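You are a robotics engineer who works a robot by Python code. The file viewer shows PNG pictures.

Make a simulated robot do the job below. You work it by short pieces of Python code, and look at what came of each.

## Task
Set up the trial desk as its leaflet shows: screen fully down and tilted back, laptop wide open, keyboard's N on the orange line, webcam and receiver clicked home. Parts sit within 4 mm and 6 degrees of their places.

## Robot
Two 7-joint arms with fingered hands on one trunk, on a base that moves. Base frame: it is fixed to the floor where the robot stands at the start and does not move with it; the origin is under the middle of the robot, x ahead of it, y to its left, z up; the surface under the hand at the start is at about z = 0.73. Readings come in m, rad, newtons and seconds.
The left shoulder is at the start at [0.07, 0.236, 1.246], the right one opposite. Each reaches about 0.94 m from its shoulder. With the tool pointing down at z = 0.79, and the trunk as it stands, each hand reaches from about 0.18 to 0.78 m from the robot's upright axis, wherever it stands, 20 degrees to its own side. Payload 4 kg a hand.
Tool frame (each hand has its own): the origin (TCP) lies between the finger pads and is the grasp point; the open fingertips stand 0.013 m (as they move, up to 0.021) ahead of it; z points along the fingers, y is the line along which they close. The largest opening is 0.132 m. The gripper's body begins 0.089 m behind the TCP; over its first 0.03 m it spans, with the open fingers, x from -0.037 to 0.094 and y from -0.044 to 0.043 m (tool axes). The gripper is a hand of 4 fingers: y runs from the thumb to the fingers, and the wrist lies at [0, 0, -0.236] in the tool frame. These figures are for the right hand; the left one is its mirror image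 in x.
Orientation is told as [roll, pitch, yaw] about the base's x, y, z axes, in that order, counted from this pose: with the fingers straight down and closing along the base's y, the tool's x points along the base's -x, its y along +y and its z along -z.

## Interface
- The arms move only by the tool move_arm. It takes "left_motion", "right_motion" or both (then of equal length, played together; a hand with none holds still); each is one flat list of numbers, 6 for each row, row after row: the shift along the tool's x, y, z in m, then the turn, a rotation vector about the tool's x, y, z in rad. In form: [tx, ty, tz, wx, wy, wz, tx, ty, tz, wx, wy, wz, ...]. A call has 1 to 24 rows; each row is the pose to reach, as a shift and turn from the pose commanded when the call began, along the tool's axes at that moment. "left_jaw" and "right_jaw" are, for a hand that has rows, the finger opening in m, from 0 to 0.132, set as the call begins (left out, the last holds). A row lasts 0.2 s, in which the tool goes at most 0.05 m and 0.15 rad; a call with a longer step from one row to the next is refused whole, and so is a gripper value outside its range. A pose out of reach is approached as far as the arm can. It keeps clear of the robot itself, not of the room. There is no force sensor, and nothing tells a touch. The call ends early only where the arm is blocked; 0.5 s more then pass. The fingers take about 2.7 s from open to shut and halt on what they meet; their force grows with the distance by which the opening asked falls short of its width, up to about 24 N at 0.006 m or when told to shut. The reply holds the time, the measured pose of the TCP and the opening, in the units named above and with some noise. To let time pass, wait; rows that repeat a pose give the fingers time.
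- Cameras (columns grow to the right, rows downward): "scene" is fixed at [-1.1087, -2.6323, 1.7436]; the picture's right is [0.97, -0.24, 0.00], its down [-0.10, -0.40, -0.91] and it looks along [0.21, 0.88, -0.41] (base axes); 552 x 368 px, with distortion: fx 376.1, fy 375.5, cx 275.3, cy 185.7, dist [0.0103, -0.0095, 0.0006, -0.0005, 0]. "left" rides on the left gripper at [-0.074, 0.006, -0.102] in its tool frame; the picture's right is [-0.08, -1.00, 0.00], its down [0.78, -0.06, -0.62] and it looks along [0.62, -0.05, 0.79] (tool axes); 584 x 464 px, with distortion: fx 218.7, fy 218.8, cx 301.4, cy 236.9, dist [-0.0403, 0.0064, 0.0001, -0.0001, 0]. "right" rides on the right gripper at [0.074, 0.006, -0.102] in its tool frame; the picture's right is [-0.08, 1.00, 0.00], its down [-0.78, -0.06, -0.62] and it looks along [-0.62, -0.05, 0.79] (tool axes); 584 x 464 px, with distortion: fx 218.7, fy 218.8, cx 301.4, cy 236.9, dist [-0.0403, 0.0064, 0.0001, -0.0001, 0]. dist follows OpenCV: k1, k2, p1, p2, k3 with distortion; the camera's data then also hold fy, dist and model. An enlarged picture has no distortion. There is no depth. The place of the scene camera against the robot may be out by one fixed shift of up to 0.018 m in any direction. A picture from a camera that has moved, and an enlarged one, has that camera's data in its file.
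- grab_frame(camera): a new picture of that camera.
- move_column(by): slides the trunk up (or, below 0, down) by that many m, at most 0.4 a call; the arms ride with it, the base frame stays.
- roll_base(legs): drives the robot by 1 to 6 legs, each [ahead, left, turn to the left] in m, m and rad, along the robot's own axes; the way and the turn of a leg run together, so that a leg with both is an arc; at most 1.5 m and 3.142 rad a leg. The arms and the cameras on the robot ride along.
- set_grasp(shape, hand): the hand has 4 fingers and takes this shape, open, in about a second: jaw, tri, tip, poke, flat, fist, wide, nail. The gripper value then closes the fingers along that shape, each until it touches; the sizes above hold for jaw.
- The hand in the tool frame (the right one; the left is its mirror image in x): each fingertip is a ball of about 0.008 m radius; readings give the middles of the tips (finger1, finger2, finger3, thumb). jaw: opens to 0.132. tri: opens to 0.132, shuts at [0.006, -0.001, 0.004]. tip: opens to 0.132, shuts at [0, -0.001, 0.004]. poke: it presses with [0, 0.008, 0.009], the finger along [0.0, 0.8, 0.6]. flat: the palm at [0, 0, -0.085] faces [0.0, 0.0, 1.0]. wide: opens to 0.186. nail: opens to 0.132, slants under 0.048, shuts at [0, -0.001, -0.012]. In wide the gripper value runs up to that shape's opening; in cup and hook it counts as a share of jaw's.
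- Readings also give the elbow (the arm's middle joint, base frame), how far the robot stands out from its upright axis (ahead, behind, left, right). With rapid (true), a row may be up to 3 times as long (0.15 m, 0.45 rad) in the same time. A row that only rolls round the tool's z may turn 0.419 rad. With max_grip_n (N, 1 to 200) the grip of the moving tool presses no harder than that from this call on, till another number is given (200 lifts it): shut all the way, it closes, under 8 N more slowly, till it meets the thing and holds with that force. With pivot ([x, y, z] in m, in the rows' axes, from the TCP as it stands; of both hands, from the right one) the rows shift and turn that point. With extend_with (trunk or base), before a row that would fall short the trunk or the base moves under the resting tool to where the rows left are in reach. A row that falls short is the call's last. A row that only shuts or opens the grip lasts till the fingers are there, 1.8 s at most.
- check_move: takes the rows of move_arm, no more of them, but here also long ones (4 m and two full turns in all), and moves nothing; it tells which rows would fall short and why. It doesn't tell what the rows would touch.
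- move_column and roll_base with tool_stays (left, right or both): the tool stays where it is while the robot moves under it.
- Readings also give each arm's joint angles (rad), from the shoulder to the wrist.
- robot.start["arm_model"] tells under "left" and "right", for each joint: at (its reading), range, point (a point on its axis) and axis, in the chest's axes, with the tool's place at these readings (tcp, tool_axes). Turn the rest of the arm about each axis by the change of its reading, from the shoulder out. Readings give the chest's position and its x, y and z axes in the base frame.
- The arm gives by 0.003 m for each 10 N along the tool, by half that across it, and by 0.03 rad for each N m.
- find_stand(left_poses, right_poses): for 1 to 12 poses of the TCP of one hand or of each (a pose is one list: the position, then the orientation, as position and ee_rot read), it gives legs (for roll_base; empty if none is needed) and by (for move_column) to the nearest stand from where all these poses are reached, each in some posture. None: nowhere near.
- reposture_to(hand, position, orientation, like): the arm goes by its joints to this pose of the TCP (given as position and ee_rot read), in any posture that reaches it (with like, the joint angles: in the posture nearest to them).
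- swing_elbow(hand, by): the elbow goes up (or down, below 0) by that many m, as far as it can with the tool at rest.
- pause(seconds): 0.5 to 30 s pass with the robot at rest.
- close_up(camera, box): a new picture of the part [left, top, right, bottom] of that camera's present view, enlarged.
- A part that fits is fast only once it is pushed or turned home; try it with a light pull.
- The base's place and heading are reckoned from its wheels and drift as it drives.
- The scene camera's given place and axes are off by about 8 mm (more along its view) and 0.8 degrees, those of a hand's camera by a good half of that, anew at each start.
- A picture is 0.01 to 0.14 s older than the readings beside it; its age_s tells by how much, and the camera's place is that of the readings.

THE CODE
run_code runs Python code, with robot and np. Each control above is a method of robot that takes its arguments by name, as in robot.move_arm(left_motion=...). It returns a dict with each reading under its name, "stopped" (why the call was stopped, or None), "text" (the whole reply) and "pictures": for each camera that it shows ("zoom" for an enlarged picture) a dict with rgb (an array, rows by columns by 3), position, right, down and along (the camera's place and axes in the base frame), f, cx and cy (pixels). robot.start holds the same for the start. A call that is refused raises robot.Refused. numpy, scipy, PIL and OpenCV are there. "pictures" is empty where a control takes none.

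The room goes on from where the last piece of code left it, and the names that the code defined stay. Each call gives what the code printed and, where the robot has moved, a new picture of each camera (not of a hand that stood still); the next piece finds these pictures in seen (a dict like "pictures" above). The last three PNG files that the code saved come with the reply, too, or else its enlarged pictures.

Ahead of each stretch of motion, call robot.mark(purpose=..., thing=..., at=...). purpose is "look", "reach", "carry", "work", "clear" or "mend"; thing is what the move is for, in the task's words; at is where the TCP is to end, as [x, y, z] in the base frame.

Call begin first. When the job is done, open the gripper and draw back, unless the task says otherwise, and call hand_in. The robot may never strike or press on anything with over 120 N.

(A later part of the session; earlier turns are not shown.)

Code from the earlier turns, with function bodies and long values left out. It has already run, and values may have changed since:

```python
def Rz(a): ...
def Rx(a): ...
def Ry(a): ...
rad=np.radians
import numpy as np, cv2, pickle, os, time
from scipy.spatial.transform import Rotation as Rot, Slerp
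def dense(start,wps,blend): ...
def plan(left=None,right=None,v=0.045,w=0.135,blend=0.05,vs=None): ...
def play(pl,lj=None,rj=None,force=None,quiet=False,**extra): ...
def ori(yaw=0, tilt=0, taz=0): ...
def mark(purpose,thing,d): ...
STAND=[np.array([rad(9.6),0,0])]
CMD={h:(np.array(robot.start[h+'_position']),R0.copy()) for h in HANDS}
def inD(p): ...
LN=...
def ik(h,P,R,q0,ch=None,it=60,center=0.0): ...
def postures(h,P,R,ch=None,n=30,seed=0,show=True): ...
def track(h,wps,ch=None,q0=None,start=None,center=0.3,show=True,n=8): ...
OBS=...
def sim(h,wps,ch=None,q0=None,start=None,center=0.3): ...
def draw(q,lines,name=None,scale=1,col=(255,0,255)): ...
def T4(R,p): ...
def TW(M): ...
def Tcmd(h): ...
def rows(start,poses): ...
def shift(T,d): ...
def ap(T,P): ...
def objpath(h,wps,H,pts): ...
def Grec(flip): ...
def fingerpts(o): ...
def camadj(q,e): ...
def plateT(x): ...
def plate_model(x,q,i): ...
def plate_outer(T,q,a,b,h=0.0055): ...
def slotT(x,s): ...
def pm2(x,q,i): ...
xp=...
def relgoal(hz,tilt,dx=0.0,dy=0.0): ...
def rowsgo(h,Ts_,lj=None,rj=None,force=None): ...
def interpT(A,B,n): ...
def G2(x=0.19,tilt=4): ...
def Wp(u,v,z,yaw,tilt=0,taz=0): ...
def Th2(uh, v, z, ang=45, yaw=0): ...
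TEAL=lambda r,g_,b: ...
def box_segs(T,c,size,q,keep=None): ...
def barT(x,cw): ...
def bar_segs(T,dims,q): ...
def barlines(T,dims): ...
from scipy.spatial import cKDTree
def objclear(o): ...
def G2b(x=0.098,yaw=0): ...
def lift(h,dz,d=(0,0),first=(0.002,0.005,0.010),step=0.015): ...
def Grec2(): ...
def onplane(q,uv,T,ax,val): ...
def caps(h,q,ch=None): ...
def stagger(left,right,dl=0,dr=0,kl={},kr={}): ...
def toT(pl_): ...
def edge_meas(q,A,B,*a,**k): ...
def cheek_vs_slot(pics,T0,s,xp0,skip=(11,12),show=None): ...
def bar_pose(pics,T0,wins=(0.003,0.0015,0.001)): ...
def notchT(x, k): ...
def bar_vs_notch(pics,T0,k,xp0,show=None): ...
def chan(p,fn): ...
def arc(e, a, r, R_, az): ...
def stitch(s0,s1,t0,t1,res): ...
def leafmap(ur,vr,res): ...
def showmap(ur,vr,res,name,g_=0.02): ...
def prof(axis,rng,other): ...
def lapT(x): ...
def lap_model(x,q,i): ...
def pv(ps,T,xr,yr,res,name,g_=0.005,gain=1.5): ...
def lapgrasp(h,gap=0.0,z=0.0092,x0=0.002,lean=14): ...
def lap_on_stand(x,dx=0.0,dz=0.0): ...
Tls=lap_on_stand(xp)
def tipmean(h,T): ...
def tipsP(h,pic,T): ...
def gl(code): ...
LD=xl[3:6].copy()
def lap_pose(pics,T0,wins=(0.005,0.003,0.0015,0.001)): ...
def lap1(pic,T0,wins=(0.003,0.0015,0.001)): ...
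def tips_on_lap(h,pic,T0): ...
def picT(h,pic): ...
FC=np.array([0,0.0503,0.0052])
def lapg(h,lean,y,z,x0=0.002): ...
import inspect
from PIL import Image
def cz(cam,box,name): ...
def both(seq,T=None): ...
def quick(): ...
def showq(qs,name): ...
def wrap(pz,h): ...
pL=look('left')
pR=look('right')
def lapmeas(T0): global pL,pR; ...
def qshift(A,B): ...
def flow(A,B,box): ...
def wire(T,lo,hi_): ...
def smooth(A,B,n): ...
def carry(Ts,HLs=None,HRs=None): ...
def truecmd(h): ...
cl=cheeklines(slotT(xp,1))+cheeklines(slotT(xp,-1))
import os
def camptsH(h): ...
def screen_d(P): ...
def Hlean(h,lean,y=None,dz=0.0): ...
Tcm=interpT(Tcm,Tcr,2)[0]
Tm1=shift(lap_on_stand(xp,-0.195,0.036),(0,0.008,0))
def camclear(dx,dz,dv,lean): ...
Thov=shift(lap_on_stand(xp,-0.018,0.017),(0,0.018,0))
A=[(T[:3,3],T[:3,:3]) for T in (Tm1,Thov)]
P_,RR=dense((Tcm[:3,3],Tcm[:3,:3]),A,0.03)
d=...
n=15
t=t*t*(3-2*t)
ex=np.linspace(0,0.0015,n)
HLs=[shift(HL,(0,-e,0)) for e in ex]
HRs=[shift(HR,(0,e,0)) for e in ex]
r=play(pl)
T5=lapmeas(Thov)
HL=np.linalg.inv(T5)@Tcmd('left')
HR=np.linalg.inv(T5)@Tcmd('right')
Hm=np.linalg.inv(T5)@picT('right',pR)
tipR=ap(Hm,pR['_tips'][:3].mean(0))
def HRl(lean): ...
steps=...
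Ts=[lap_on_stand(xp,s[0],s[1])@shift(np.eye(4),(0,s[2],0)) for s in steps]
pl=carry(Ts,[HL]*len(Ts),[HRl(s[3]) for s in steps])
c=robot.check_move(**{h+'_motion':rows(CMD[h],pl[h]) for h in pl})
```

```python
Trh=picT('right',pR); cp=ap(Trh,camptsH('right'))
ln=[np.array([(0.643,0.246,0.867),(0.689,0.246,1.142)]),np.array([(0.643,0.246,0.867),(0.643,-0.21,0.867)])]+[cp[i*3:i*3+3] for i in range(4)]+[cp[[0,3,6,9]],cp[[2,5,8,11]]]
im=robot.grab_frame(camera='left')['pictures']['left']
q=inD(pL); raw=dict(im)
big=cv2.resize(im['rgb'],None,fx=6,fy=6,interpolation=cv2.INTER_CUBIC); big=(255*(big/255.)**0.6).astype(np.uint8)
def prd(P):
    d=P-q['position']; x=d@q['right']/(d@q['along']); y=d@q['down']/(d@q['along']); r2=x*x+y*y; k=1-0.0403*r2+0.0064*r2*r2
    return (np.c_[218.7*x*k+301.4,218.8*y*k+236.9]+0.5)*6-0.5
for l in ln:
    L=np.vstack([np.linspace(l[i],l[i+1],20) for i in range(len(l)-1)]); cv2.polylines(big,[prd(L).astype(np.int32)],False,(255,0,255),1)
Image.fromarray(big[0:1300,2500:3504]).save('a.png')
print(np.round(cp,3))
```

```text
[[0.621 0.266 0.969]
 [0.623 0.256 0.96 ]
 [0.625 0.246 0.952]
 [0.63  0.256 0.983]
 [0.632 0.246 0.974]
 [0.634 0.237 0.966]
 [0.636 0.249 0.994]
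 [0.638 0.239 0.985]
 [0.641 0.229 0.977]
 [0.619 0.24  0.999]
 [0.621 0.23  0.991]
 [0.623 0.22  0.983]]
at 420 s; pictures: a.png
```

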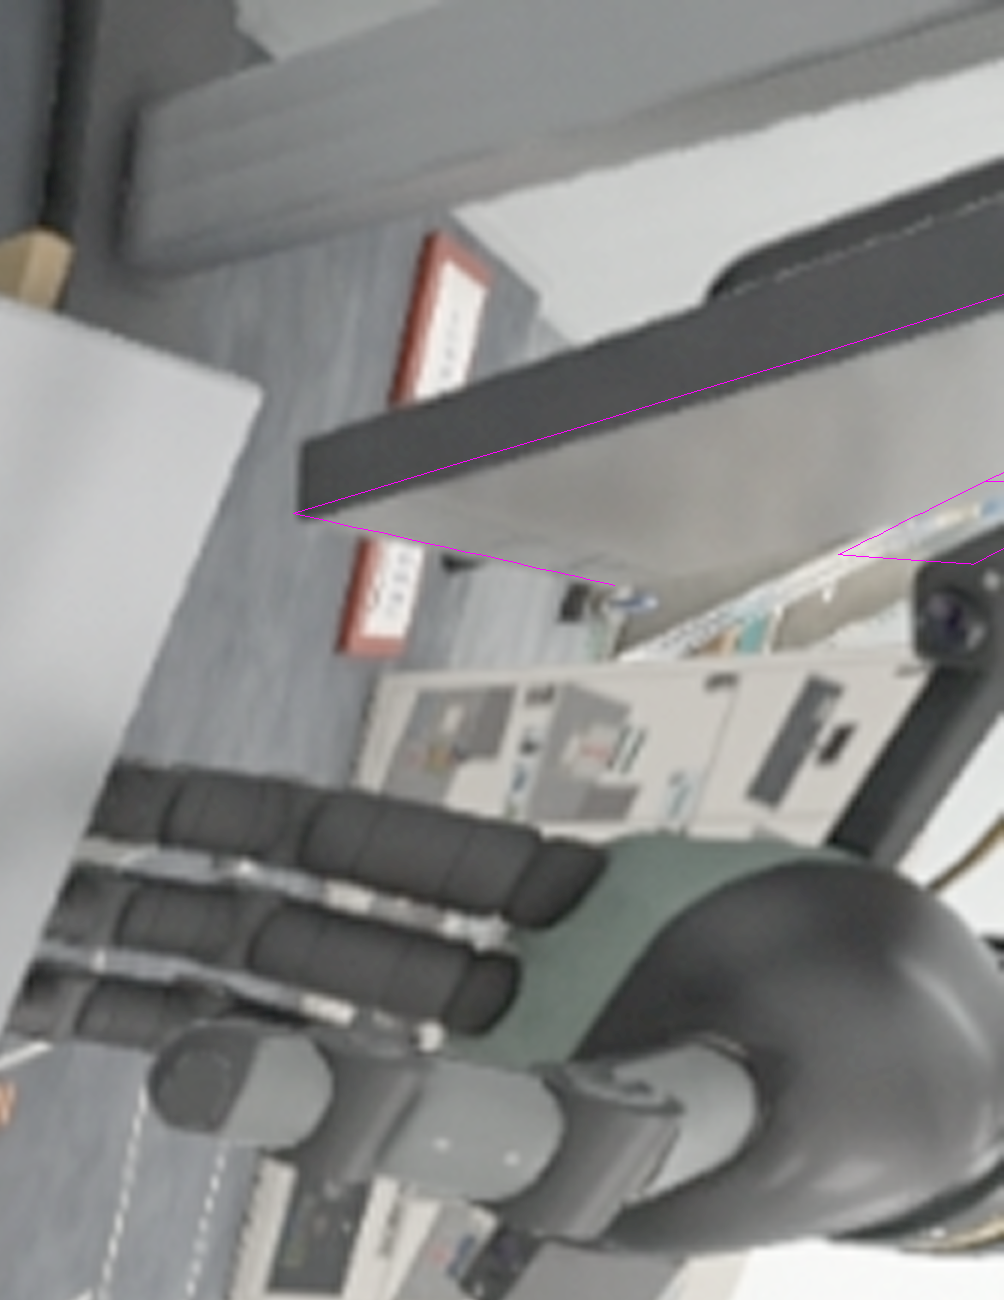

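```python
r=play(pl); print(r['stopped']); HR=HRl(24.5)
T6=lapmeas(Ts[-1]); print(np.round(np.linalg.inv(Tls)@T6,4)); print([(sorted(set(o[0] for o in p['obs'])),len(p['obs'])) for p in (pL,pR)],STAND[-1])
draw(inD(pL),cl,'a.png'); draw(inD(pR),cl,'b.png')
```

```text
left t=421.8 desk=[0.5818 0.5301 0.8651] err_mm=[-2.2 14.5 -7.3] err_mrad=[35. 17. 17.] grip=0.0851 j=[ 1.22  0.79 -1.98  1.47 -0.27  0.25 -2.53] elbow=[0.33 0.86 1.28]
right t=421.8 desk=[0.5855 0.3203 0.8553] err_mm=[  3.  -12.   -6.4] err_mrad=[-29.  -5. -14.] grip=0.0860 j=[ 1.34  0.55 -2.05  1.54 -0.49 -0.14 -2.29] elbow=[0.39 0.   1.3 ]
None
 x [-0.00023, 0.00286, -0.0021, -0.00188, 0.01024, -0.00278]
 sd [0.0003, 0.00037, 0.00031, 0.00082, 0.00121, 0.00075]
 cams [[0.0, -0.0, -0.0, 0.2, -0.1, -0.0], [-0.0, 0.0, 0.0, -0.1, 0.1, 0.0]] n 445 med 0.04
  laptop [0.591  0.4198 0.8207] [ -0.07 -14.36   0.39]
left laptop [0.5909 0.42   0.8208] [ -0.1  -14.35   0.39] fingers [0.0013 0.1452 0.0099] thumb [0.0024 0.0683 0.0783]
right laptop [0.591  0.4205 0.8206] [ -0.11 -14.35   0.37] fingers [ 0.0024 -0.146   0.0124] thumb [ 0.0035 -0.0514  0.053 ]
[[ 0.9999  0.0028  0.0102  0.0018]
 [-0.0028  1.      0.0019  0.0029]
 [-0.0102 -0.0019  0.9999  0.0019]
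 [ 0.      0.      0.      1.    ]]
[(['holdu0', 'kb', 'numu0', 'numv1', 'orange', 'standv1'], 20), (['holdu0', 'holdv1', 'numu0', 'numv1'], 8)] [0.2338 0.0064 0.0108]
at 422 s; pictures: scene, right, left, z.png, a.png, b.png
```

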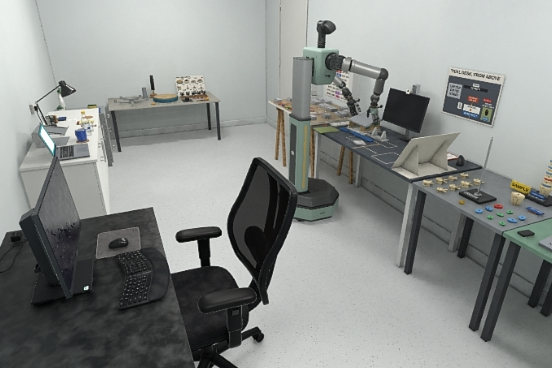

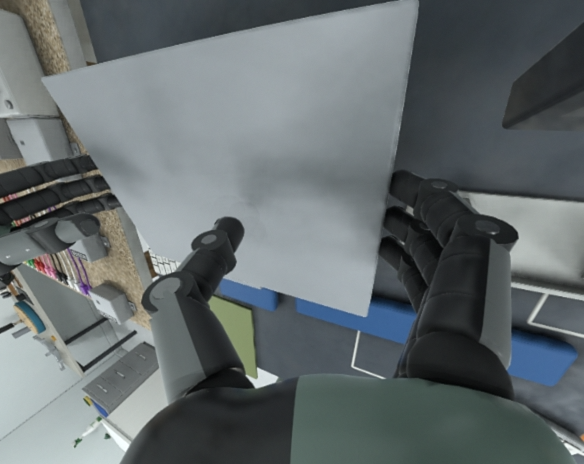

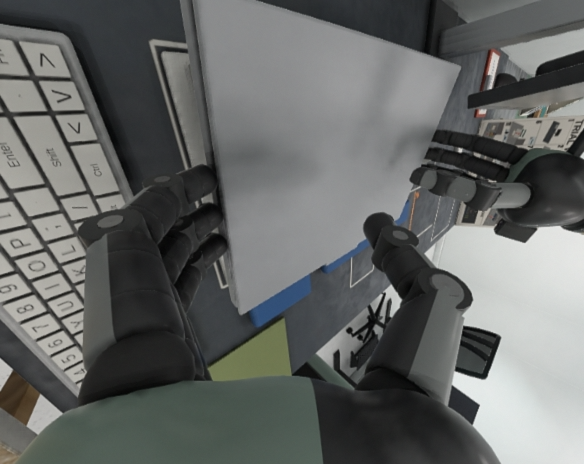

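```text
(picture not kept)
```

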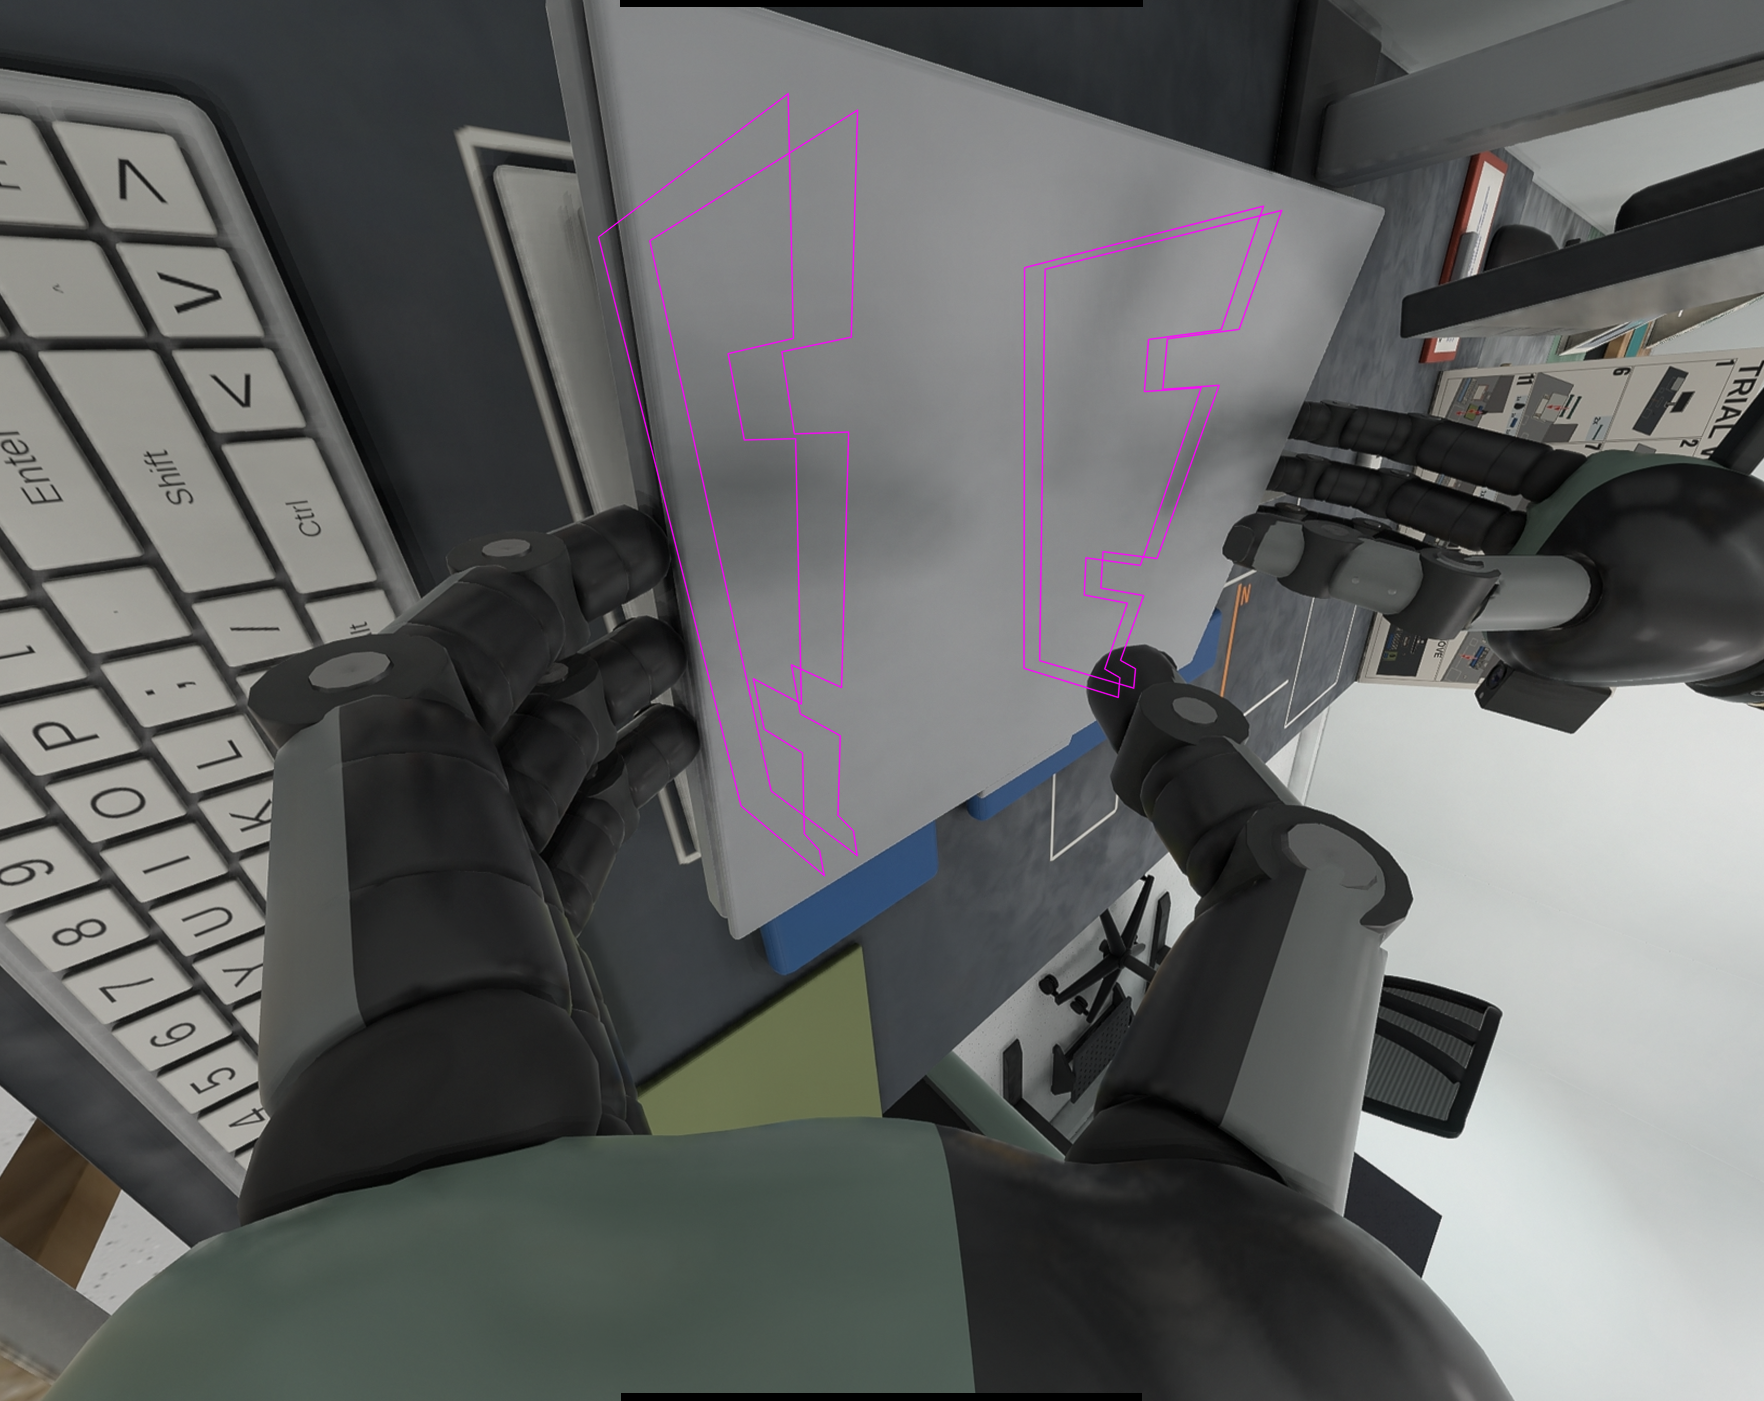

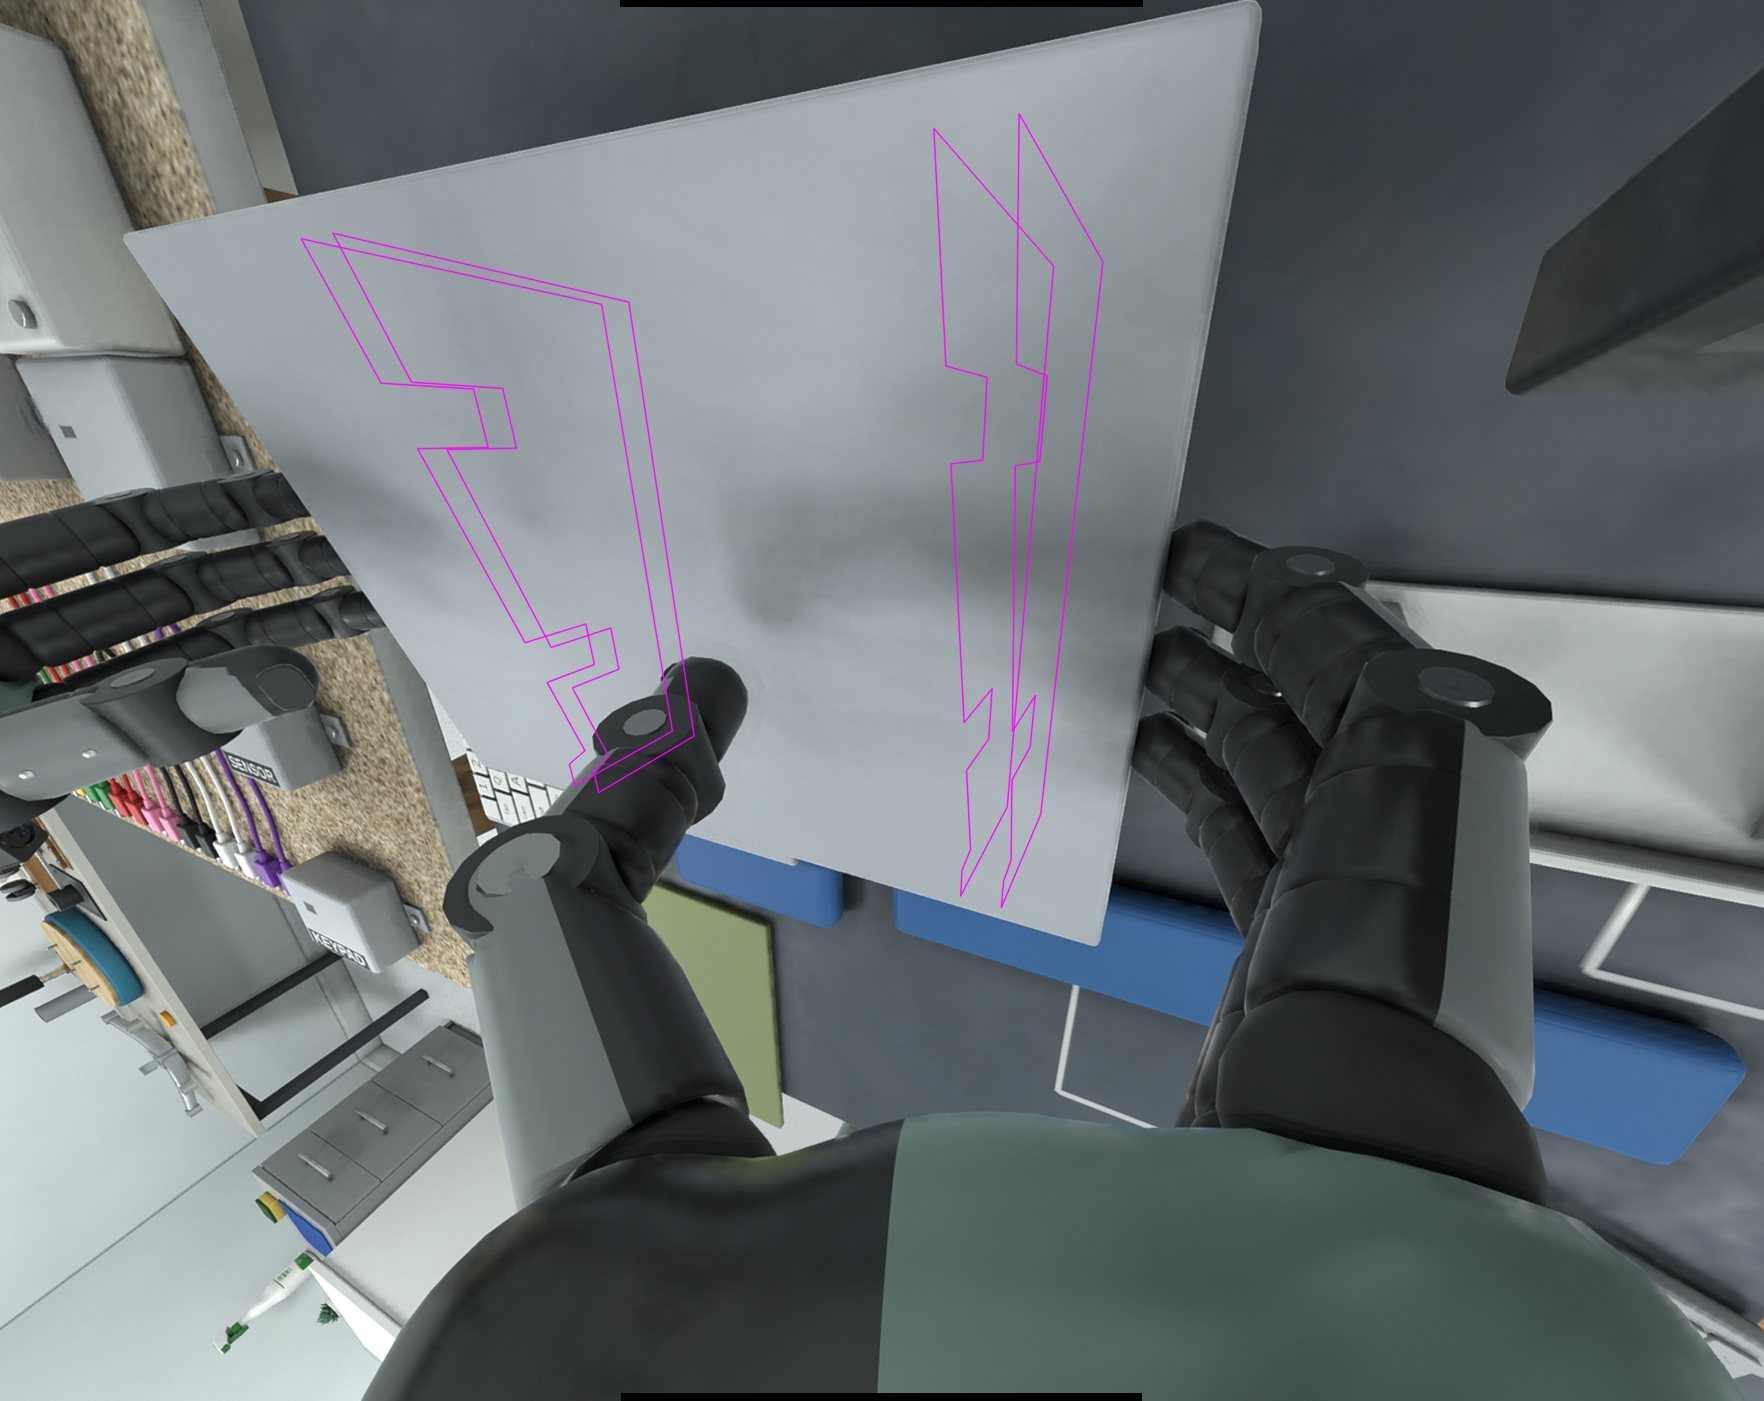

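```python
HL=np.linalg.inv(T6)@Tcmd('left'); HR=np.linalg.inv(T6)@Tcmd('right')
st=[(0.0016,0.0012,0.0026),(0.0012,-0.0001,0.002),(0.0009,-0.0002,-0.0005),(0.0008,-0.0002,-0.0028)]
Ts=[Tls@shift(np.eye(4),s) for s in st]; HLs=[HL]*4; HRs=[HR]*4
for f in (0.25,0.6,1.0,1.45):
    Ts.append(Ts[3]); g=min(f,1)
    HLs.append(shift(HL,(-0.001*g,0.0178*f,-0.0045*g))); HRs.append(shift(HR,(0.001*g,-0.0153*f,-0.0035*g)))
pl=carry(Ts,HLs,HRs)
r=play({h:pl[h][:4] for h in pl}); print(r['stopped'])
mark('clear','laptop',ap(Ts[-1]@HLs[-1],np.zeros(3)))
r=play({h:pl[h][4:] for h in pl}); print(r['stopped'])
T7=lapmeas(Tls); print(np.round(np.linalg.inv(Tls)@T7,4)); print([(sorted(set(o[0] for o in p['obs'])),len(p['obs'])) for p in (pL,pR)],STAND[-1])
```

```text
left t=422.8 desk=[0.581  0.5277 0.8639] err_mm=[-2.7 15.2 -3.7] err_mrad=[35. 21. 15.] grip=0.0852 j=[ 1.21  0.78 -1.98  1.47 -0.26  0.24 -2.53] elbow=[0.33 0.86 1.28]
right t=422.8 desk=[0.587  0.3173 0.8526] err_mm=[  4.2 -11.5  -4.2] err_mrad=[-27.  -1. -10.] grip=0.0848 j=[ 1.34  0.56 -2.05  1.54 -0.48 -0.14 -2.31] elbow=[ 0.38 -0.    1.3 ]
None
left t=424.1 desk=[0.5811 0.5389 0.8647] err_mm=[0.8 1.  1.7] err_mrad=[ 3. -1.  4.] grip=0.0737 j=[ 1.19  0.81 -1.98  1.44 -0.22  0.3  -2.56] elbow=[0.33 0.86 1.28]
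right t=424.1 desk=[0.5881 0.3084 0.853 ] err_mm=[ 0.2  1.2 -0.7] err_mrad=[-0. -1.  1.] grip=0.0731 j=[ 1.34  0.58 -2.08  1.53 -0.43 -0.1  -2.34] elbow=[ 0.38 -0.01  1.31]
None
 x [0.0012, 0.00301, -0.00018, -0.00131, -0.00195, 0.0079]
 sd [0.0003, 0.00061, 0.00031, 0.00104, 0.00127, 0.00078]
 cams [[0.1, -0.1, 0.1, 0.2, 0.1, -0.3], [-0.1, 0.1, -0.1, -0.5, -0.1, 0.5]] n 394 med 0.06
  laptop [0.5909 0.42   0.8186] [ -0.2  -15.06   1.02]
left laptop [0.5909 0.4211 0.8186] [ -0.28 -15.12   1.05] fingers [0.0018 0.1457 0.0153] thumb [0.0021 0.0779 0.0812]
right laptop [0.5911 0.4192 0.8189] [ -0.06 -15.01   0.99] fingers [ 0.0042 -0.146   0.0148] thumb [ 0.005  -0.0622  0.0552]
[[ 1.     -0.0079 -0.002   0.0012]
 [ 0.0079  1.      0.0013  0.003 ]
 [ 0.0019 -0.0013  1.     -0.0002]
 [ 0.      0.      0.      1.    ]]
[(['holdu0', 'kb', 'numu0', 'numv1', 'orange', 'standu1', 'standv1'], 23), (['holdu0', 'holdv1', 'numu0', 'numv1', 'standv0'], 13)] [0.2338 0.0065 0.0108]
at 424 s; pictures: scene, right, left, z.png
```

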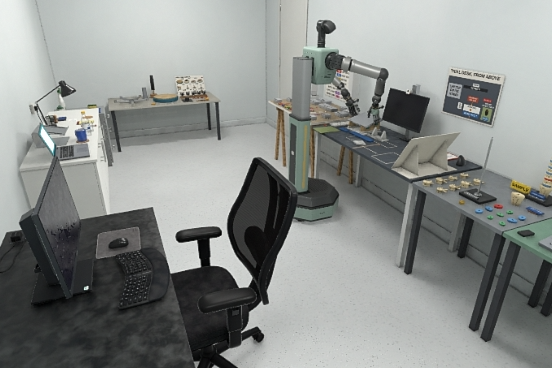

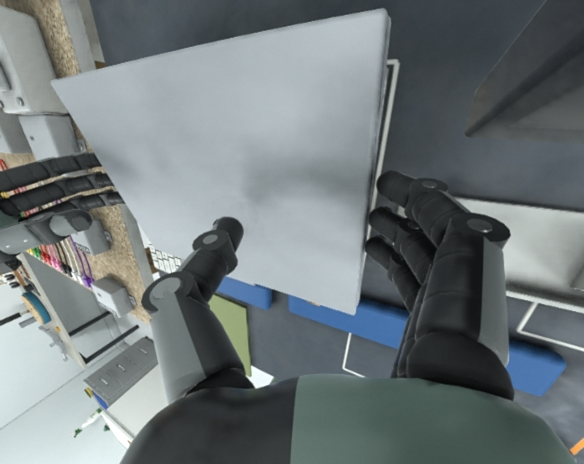

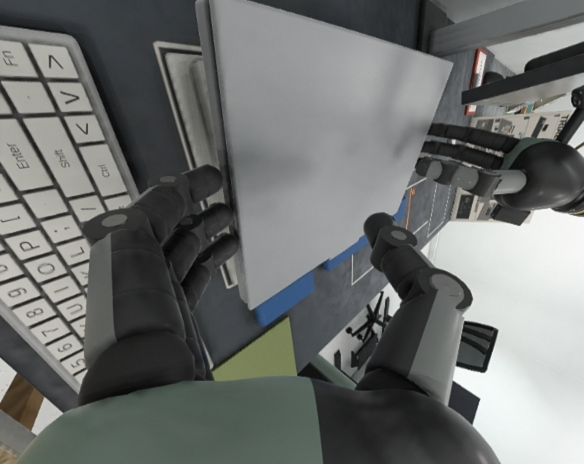

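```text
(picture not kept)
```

```python
print({k:round(v,4) for k,v in LN.items() if 'stand' in k}, (LN['standv0']+LN['standv1'])/2,(LN['standu0']+LN['standu1'])/2)
Tp=plateT(xp); ol=ap(Tp,np.array([(-xp[7],-xp[8],xp[9]),(xp[7],-xp[8],xp[9]),(xp[7],xp[8],xp[9]),(-xp[7],xp[8],xp[9]),(-xp[7],-xp[8],xp[9])]))
out=np.array([(LN['standu0'],LN['standv0'],0.731),(LN['standu1'],LN['standv0'],0.731),(LN['standu1'],LN['standv1'],0.731),(LN['standu0'],LN['standv1'],0.731),(LN['standu0'],LN['standv0'],0.731)])
a,b,h=LD; lid=ap(T7,np.array([(-a,-b,h),(a,-b,h),(a,b,h),(-a,b,h),(-a,-b,h)]))
draw(inD(pL),[ol,out,lid],'a.png'); draw(inD(pR),[ol,out,lid],'b.png')
A=np.array(Image.open('a.png'))[0:1000,350:950]; B=np.array(Image.open('b.png'))[0:1000,850:1450]
Image.fromarray(np.hstack([A,B])).resize((1800,1500),Image.BICUBIC).save('a.png'); os.remove('b.png')
print(pL['_tips'],pR['_tips'])
```

```text
{'standu0': np.float64(0.4653), 'standu1': np.float64(0.7023), 'standv0': np.float64(0.2874), 'standv1': np.float64(0.5464)} 0.41692869375553887 0.5838306964235529
[[-0.0228  0.0429  0.0046]
 [-0.0003  0.0418  0.005 ]
 [ 0.0229  0.0407  0.0046]
 [-0.0008 -0.0527  0.0028]] [[ 0.0232  0.0419  0.0058]
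 [ 0.      0.0413  0.0059]
 [-0.0227  0.0403  0.0059]
 [ 0.0006 -0.0519  0.0037]]
at 424 s; pictures: a.png
```

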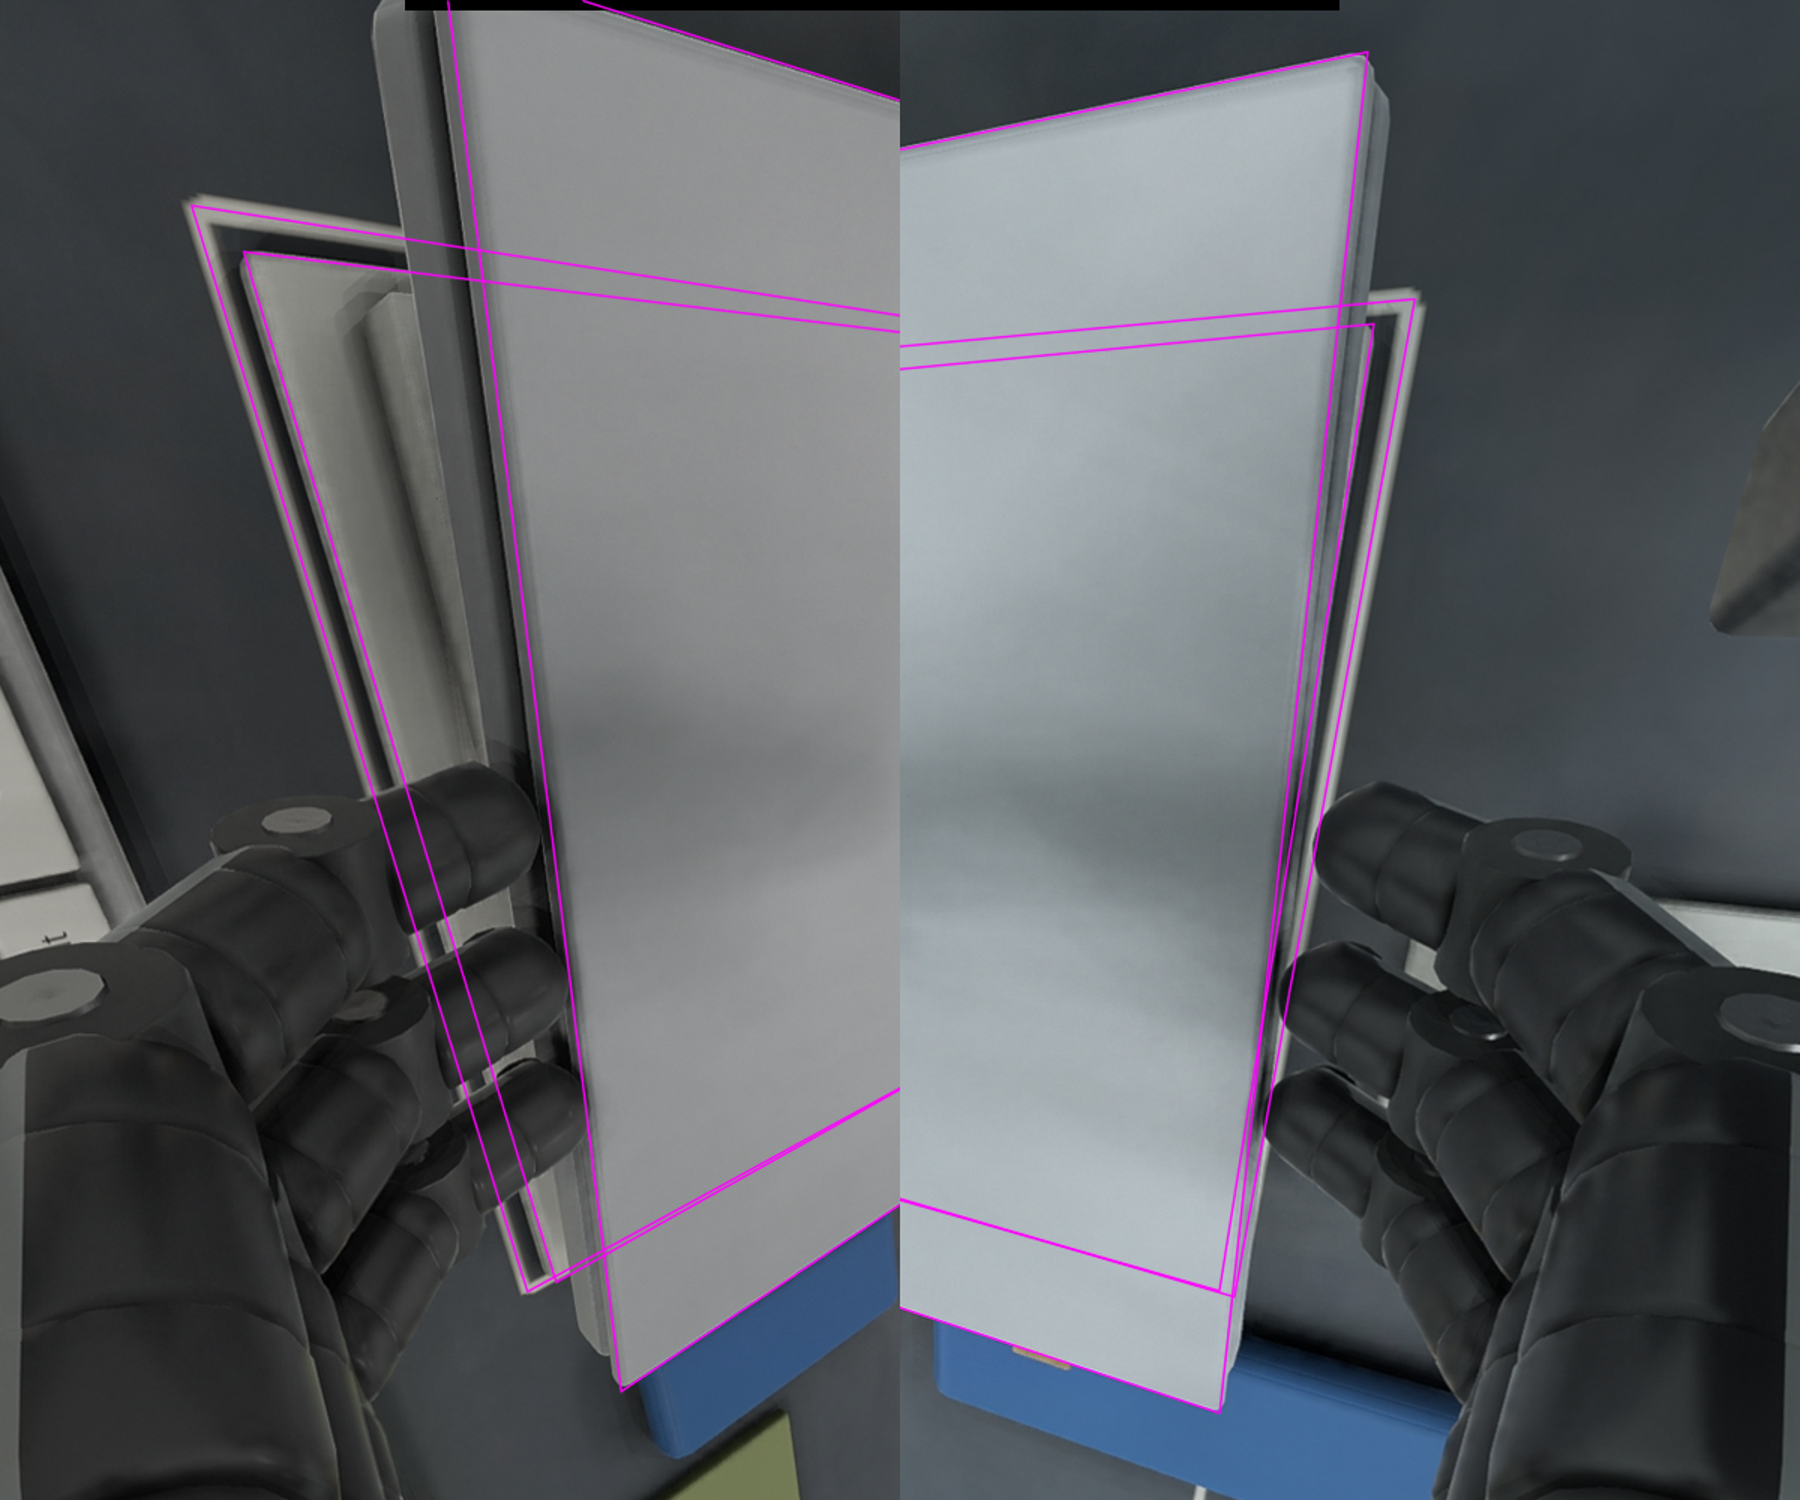

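```python
FC9=np.array([0,0.0528,0.0052])
def hook(lean,x,z,y=0.0,fc=FC9):
    R_=ori(90,lean,0); return T4(R_,np.array([x,y,z])-R_@fc)
HNG=np.array([0.095,0,0.0155])
def lidT(th): return shift(np.eye(4),HNG)@T4(Ry(rad(th)),np.zeros(3))@shift(np.eye(4),-HNG)
print(ap(lidT(90),np.array([-0.1,0,0.015])))
def lidpath(T,ths,leans,ins):
    out=[]
    for th,l,i in zip(ths,leans,ins):
        p=ap(lidT(th),np.array([-0.1042+i,0,0.0072])); out.append(T@hook(l,p[0],p[2]))
    return out
Tpre=Tls@hook(48,-0.120,0.002)
T0r=Tcmd('right')
w1=shift(T0r,(-0.05,-0.004,0.035))
wp=[TW(w1),TW(shift(interpT(w1,Tpre,2)[0],(-0.06,-0.01,0.03))),TW(shift(Tpre,(-0.03,0,0.01))),TW(Tpre)]
q=sim('right',wp)
for l1 in (48,35,20):
    ths=np.linspace(0,118,12); Ts=lidpath(Tls,ths,np.linspace(48,l1,12),np.minimum(ths/60,1)*0.014)
    print(l1); sim('right',[TW(T) for T in Ts],q0=q,start=TW(Tpre)); print(np.round(ap(Ts[-1],np.array([[0,0.053,0.005],[0,-0.055,0.004],[0,-0.085,-0.03]])),3))
a,b,h=LD
OBS['laptop']=ap(Tls,np.array([(x,y,z) for x in np.linspace(-0.104,a,21) for y in np.linspace(-b,b,29) for z in (0,h)]))
P=objpath('right',wp,np.eye(4),np.r_[fingerpts(0.09),camptsH('right')])
print(np.round([cKDTree(OBS['laptop']).query(p)[0].min() for p in P],3)); print(np.round([screen_d(p) for p in P],3)); print(np.round(P[:,:,2].min(1),3))
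```

```text
[0.0945 0.     0.2105]
  worst 0.0000 minmargin 0.14 [ 0.24  0.15 -1.55  1.39  1.27 -0.66 -2.72] elbow [0.17 0.14 1.05] j5 [0.21 0.39 0.94]
  clearance {'screen': (0.006, 'cam')}
48
  worst 0.0288 minmargin 0.00 [ 1.16  0.31 -1.53  1.59 -0.26 -1.27 -1.37] elbow [0.4  0.08 1.25] j5 [0.51 0.34 1.22]
  clearance {'screen': (0.09, 'cam')}
[[0.711 0.418 1.04 ]
 [0.759 0.419 1.137]
 [0.743 0.418 1.179]]
35
  worst 0.0249 minmargin 0.00 [ 1.02  0.2  -1.1   1.44 -0.76 -1.24 -1.32] elbow [0.39 0.12 1.22] j5 [0.55 0.34 1.27]
  clearance {'screen': (0.082, 'cam')}
[[0.711 0.418 1.04 ]
 [0.78  0.419 1.124]
 [0.773 0.419 1.168]]
20
  worst 0.0196 minmargin 0.00 [ 0.93 -0.03 -0.64  1.17 -0.95 -1.36 -1.59] elbow [0.38 0.19 1.2 ] j5 [0.61 0.34 1.28]
  clearance {'screen': (0.079, 'cam'), 'wall': (0.108, 'hand')}
[[0.711 0.418 1.04 ]
 [0.799 0.419 1.103]
 [0.804 0.419 1.148]]
[0.017 0.028 0.038 0.04  0.043 0.046 0.048 0.05  0.049 0.048 0.046 0.043 0.041 0.04  0.04  0.026 0.016]
[0.011 0.04  0.071 0.094 0.118 0.142 0.16  0.176 0.19  0.203 0.214 0.223 0.225 0.225 0.224 0.216 0.21 ]
[0.828 0.846 0.854 0.853 0.852 0.85  0.848 0.845 0.841 0.835 0.829 0.821 0.813 0.806 0.801 0.789 0.786]
at 424 s; pictures: none, as the robot has not moved
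```

```python
am=robot.start['arm_model']['right']; print([j['range'] for j in am['joints']] if 'joints' in am else am)
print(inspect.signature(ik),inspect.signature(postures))
def lidpath(T,ths,leans,ins,yaws=None,y=0.0):
    out=[]
    for k,(th,l,i) in enumerate(zip(ths,leans,ins)):
        p=ap(lidT(th),np.array([-0.1042+i,y,0.0072])); R_=ori(90,l,0)
        if yaws is not None: R_=Rz(rad(yaws[k]))@R_
        out.append(T@T4(R_,p-R_@FC9))
    return out
ths=np.linspace(0,118,12)
for l0,l1 in ((48,48),(48,60),(48,70),(40,55),(40,65),(35,60)):
    Tpre=Tls@hook(l0,-0.120,0.002)
    wp=[TW(w1),TW(shift(interpT(w1,Tpre,2)[0],(-0.06,-0.01,0.03))),TW(shift(Tpre,(-0.03,0,0.01))),TW(Tpre)]
    print(l0,l1); o=track('right',wp); 
    Ts=lidpath(Tls,ths,np.linspace(l0,l1,12),np.minimum(ths/60,1)*0.014)
    o=track('right',[TW(T) for T in Ts],q0=o[-1][0],start=TW(Tpre))
    Qs=np.array([x[0] for x in o]); print('   ',Qs.min(0).round(2),Qs.max(0).round(2))
```

```text
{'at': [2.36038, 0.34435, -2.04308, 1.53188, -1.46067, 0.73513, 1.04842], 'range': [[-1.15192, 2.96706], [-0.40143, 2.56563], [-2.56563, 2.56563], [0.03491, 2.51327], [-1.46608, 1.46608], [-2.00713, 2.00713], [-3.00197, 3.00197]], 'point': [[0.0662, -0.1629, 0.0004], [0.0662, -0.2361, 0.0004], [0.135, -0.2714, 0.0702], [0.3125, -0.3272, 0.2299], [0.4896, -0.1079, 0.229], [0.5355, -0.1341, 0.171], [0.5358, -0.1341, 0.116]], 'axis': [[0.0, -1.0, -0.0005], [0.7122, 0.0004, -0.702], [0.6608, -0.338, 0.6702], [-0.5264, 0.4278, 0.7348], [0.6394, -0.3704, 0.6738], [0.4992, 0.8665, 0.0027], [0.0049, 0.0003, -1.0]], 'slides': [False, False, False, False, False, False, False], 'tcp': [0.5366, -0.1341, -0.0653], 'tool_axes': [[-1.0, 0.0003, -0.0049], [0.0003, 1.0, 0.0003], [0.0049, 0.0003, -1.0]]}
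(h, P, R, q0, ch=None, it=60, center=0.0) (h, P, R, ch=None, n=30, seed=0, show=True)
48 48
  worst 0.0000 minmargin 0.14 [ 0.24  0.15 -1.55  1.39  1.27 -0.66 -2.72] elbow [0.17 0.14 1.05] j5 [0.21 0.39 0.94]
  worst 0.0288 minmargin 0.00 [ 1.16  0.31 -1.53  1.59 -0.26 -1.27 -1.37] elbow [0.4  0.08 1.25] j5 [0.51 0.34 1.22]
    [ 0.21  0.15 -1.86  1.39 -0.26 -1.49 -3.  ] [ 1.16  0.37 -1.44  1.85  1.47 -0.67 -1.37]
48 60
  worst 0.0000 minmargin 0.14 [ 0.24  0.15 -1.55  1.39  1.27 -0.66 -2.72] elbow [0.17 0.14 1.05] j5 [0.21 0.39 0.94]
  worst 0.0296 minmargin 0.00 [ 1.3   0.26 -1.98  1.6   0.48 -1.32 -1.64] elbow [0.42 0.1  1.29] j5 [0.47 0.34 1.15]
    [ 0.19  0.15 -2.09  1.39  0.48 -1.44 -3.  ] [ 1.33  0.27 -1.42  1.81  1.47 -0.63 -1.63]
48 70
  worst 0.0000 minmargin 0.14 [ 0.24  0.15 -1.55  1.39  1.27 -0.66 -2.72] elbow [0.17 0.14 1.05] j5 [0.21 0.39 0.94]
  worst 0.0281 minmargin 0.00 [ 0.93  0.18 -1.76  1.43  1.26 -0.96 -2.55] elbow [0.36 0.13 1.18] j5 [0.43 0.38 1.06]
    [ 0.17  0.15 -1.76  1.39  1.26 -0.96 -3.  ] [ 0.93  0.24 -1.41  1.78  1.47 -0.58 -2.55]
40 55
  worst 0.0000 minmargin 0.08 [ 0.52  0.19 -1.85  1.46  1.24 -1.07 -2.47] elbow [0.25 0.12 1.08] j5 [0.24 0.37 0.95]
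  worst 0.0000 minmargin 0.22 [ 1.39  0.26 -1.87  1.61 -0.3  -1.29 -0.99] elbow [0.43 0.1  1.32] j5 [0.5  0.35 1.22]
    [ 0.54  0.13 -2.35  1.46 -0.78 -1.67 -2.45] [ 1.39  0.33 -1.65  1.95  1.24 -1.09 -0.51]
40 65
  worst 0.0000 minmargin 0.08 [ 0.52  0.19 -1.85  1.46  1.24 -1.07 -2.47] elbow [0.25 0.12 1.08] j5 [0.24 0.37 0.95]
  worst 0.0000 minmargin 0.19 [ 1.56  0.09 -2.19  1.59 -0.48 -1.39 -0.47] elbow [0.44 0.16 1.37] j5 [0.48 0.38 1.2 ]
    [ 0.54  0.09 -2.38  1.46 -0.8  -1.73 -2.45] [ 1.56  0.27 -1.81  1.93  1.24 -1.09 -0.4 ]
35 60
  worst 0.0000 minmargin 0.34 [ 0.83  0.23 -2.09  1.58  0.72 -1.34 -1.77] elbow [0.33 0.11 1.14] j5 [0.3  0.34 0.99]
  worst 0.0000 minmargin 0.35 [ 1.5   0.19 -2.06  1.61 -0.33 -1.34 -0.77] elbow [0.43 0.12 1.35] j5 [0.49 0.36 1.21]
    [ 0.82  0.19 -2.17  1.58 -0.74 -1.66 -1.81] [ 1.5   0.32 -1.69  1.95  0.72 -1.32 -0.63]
at 424 s; pictures: none, as the robot has not moved
```

```python
def lapg9(lean,y,z,x0=0.002):
    R_=ori(0,lean,270); return Tls@T4(R_,np.array([x0,y,z])-R_@FC9)
Tpre=Tls@hook(37,-0.119,0.003)
wp=[TW(w1),TW(shift(interpT(w1,Tpre,2)[0],(-0.055,-0.01,0.03))),TW(shift(Tpre,(-0.025,0,0.01))),TW(Tpre)]
q=sim('right',wp)
P=objpath('right',wp,np.eye(4),np.r_[fingerpts(0.09),camptsH('right')])
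print(np.round([cKDTree(OBS['laptop']).query(p)[0].min() for p in P],3))
plr=plan(right=wp)['right']; n=len(plr); print(n, np.round(ap(np.linalg.inv(Tls)@Tcmd('left'),FC9),4))
ys=[0.1595,0.159,0.158,0.157,0.156,0.1545,0.153,0.1515,0.150,0.1488,0.1476,0.1465,0.1458,0.1455]; zs=[0.007,0.0065,0.006]+[0.006]*20
ys=[0.1595]*(n-len(ys))+ys
pll=[TW(lapg9(43,y,z)) for y,z in zip(ys,zs)]
c=robot.check_move(left_motion=rows(CMD['left'],pll),right_motion=rows(CMD['right'],plr)); print(c['text'][:40])
mark('reach','laptop lid',Tpre[:3,3])
r=play({'left':pll,'right':plr},lj=0.09,rj=0.09)
T8=lapmeas(Tls); print(np.round(np.linalg.inv(Tls)@T8,4)); print([(sorted(set(o[0] for o in p['obs'])),len(p['obs'])) for p in (pL,pR)],STAND[-1])
```

```text
worst 0.0000 minmargin 0.28 [ 0.86  0.19 -2.17  1.56  0.8  -1.36 -1.77] elbow [0.34 0.12 1.15] j5 [0.3  0.34 0.98]
  clearance {'screen': (0.006, 'cam'), 'laptop': (0.085, 'cam')}
[0.017 0.03  0.038 0.041 0.044 0.047 0.048 0.048 0.046 0.043 0.04  0.037 0.035 0.035 0.026 0.016]
16 [0.0033 0.1561 0.0053]
every row is in reach
left fingertips at
left t=428.7 desk=[0.5791 0.53   0.8633] err_mm=[-0.3  2.7  0.1] err_mrad=[1. 0. 7.] grip=0.0902 j=[ 1.19  0.79 -1.98  1.45 -0.23  0.29 -2.55] elbow=[0.33 0.86 1.28]
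right t=428.7 desk=[0.5031 0.4155 0.8355] err_mm=[ 0.8 -0.4  0.1] err_mrad=[-1.  4.  2.] grip=0.0889 j=[ 0.79  0.2  -2.12  1.55  0.99 -1.32 -2.01] elbow=[0.32 0.12 1.13]
 x [0.0012, 0.00124, -0.00033, -0.00069, -0.00063, 0.00713]
 sd [0.00041, 0.00069, 0.00036, 0.00147, 0.00148, 0.00114]
 cams [[0.0, -0.0, -0.1, 0.0, 0.0, -0.0], [-0.0, 0.0, 0.1, 0.1, -0.1, 0.1]] n 261 med 0.05
  laptop [0.591  0.4182 0.8184] [ -0.15 -14.99   0.98]
left laptop [0.5909 0.4187 0.8186] [ -0.18 -15.02   0.98] fingers [0.001  0.1468 0.007 ] thumb [0.001  0.0693 0.0818]
right laptop [0.591  0.4182 0.8183] [ -0.16 -15.06   1.01] fingers [-0.122  -0.0003  0.0055] thumb [-0.0354 -0.001   0.0709]
[[ 1.     -0.0071 -0.0006  0.0012]
 [ 0.0071  1.      0.0007  0.0012]
 [ 0.0006 -0.0007  1.     -0.0003]
 [ 0.      0.      0.      1.    ]]
[(['holdu0', 'kb', 'numu0', 'numv0', 'orange', 'padu1', 'standv1'], 29), (['standu0'], 4)] [0.2339 0.0065 0.0109]
at 429 s; pictures: scene, right, left, z.png
```

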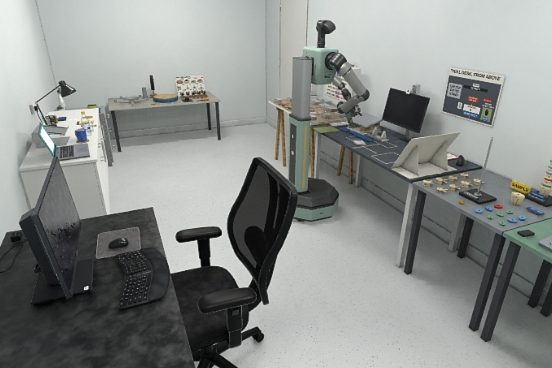

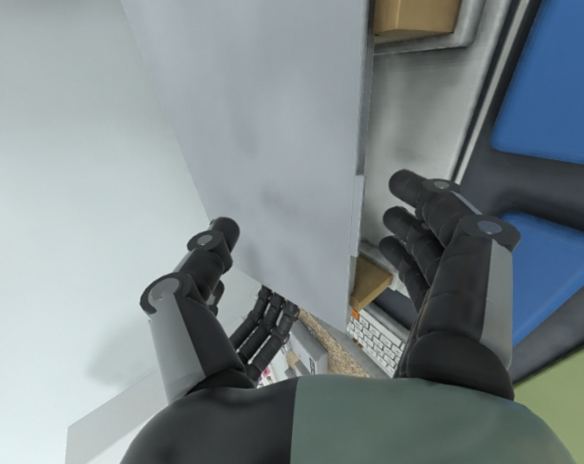

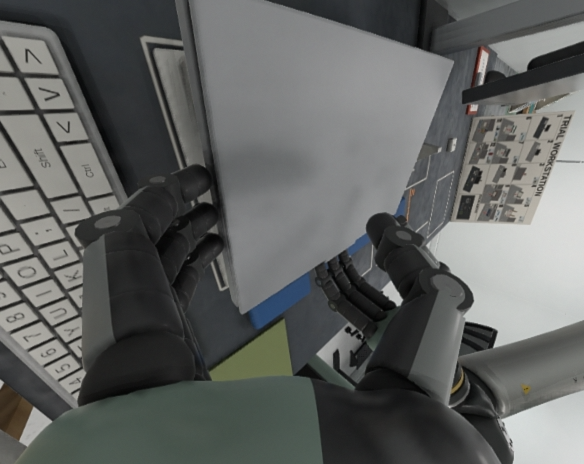

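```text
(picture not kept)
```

```python
lid=ap(T8,np.array([(-a,-b,h),(a,-b,h),(a,b,h),(-a,b,h),(-a,-b,h)]))
tab=ap(T8,np.array([(-0.098,-0.03,h),(-0.104,-0.03,h),(-0.104,0.03,h),(-0.098,0.03,h)]))
bs=[ap(T8,np.array([(-0.0955,-b,z),(-0.0955,b,z)])) for z in (0,0.0125)]
draw(inD(pL),[ol,out,lid],'a.png'); draw(inD(pR),[ol,out,lid,tab]+bs+cl,'b.png')
A=np.array(Image.open('a.png'))[0:1000,350:950]; B=np.array(Image.open('b.png'))[0:1000,950:1600]
Image.fromarray(np.hstack([A,B])).resize((1875,1500),Image.BICUBIC).save('a.png'); os.remove('b.png')
cz('right',[320,140,440,280],'c.png');
```

```text
at 429 s; pictures: a.png, c.png
```

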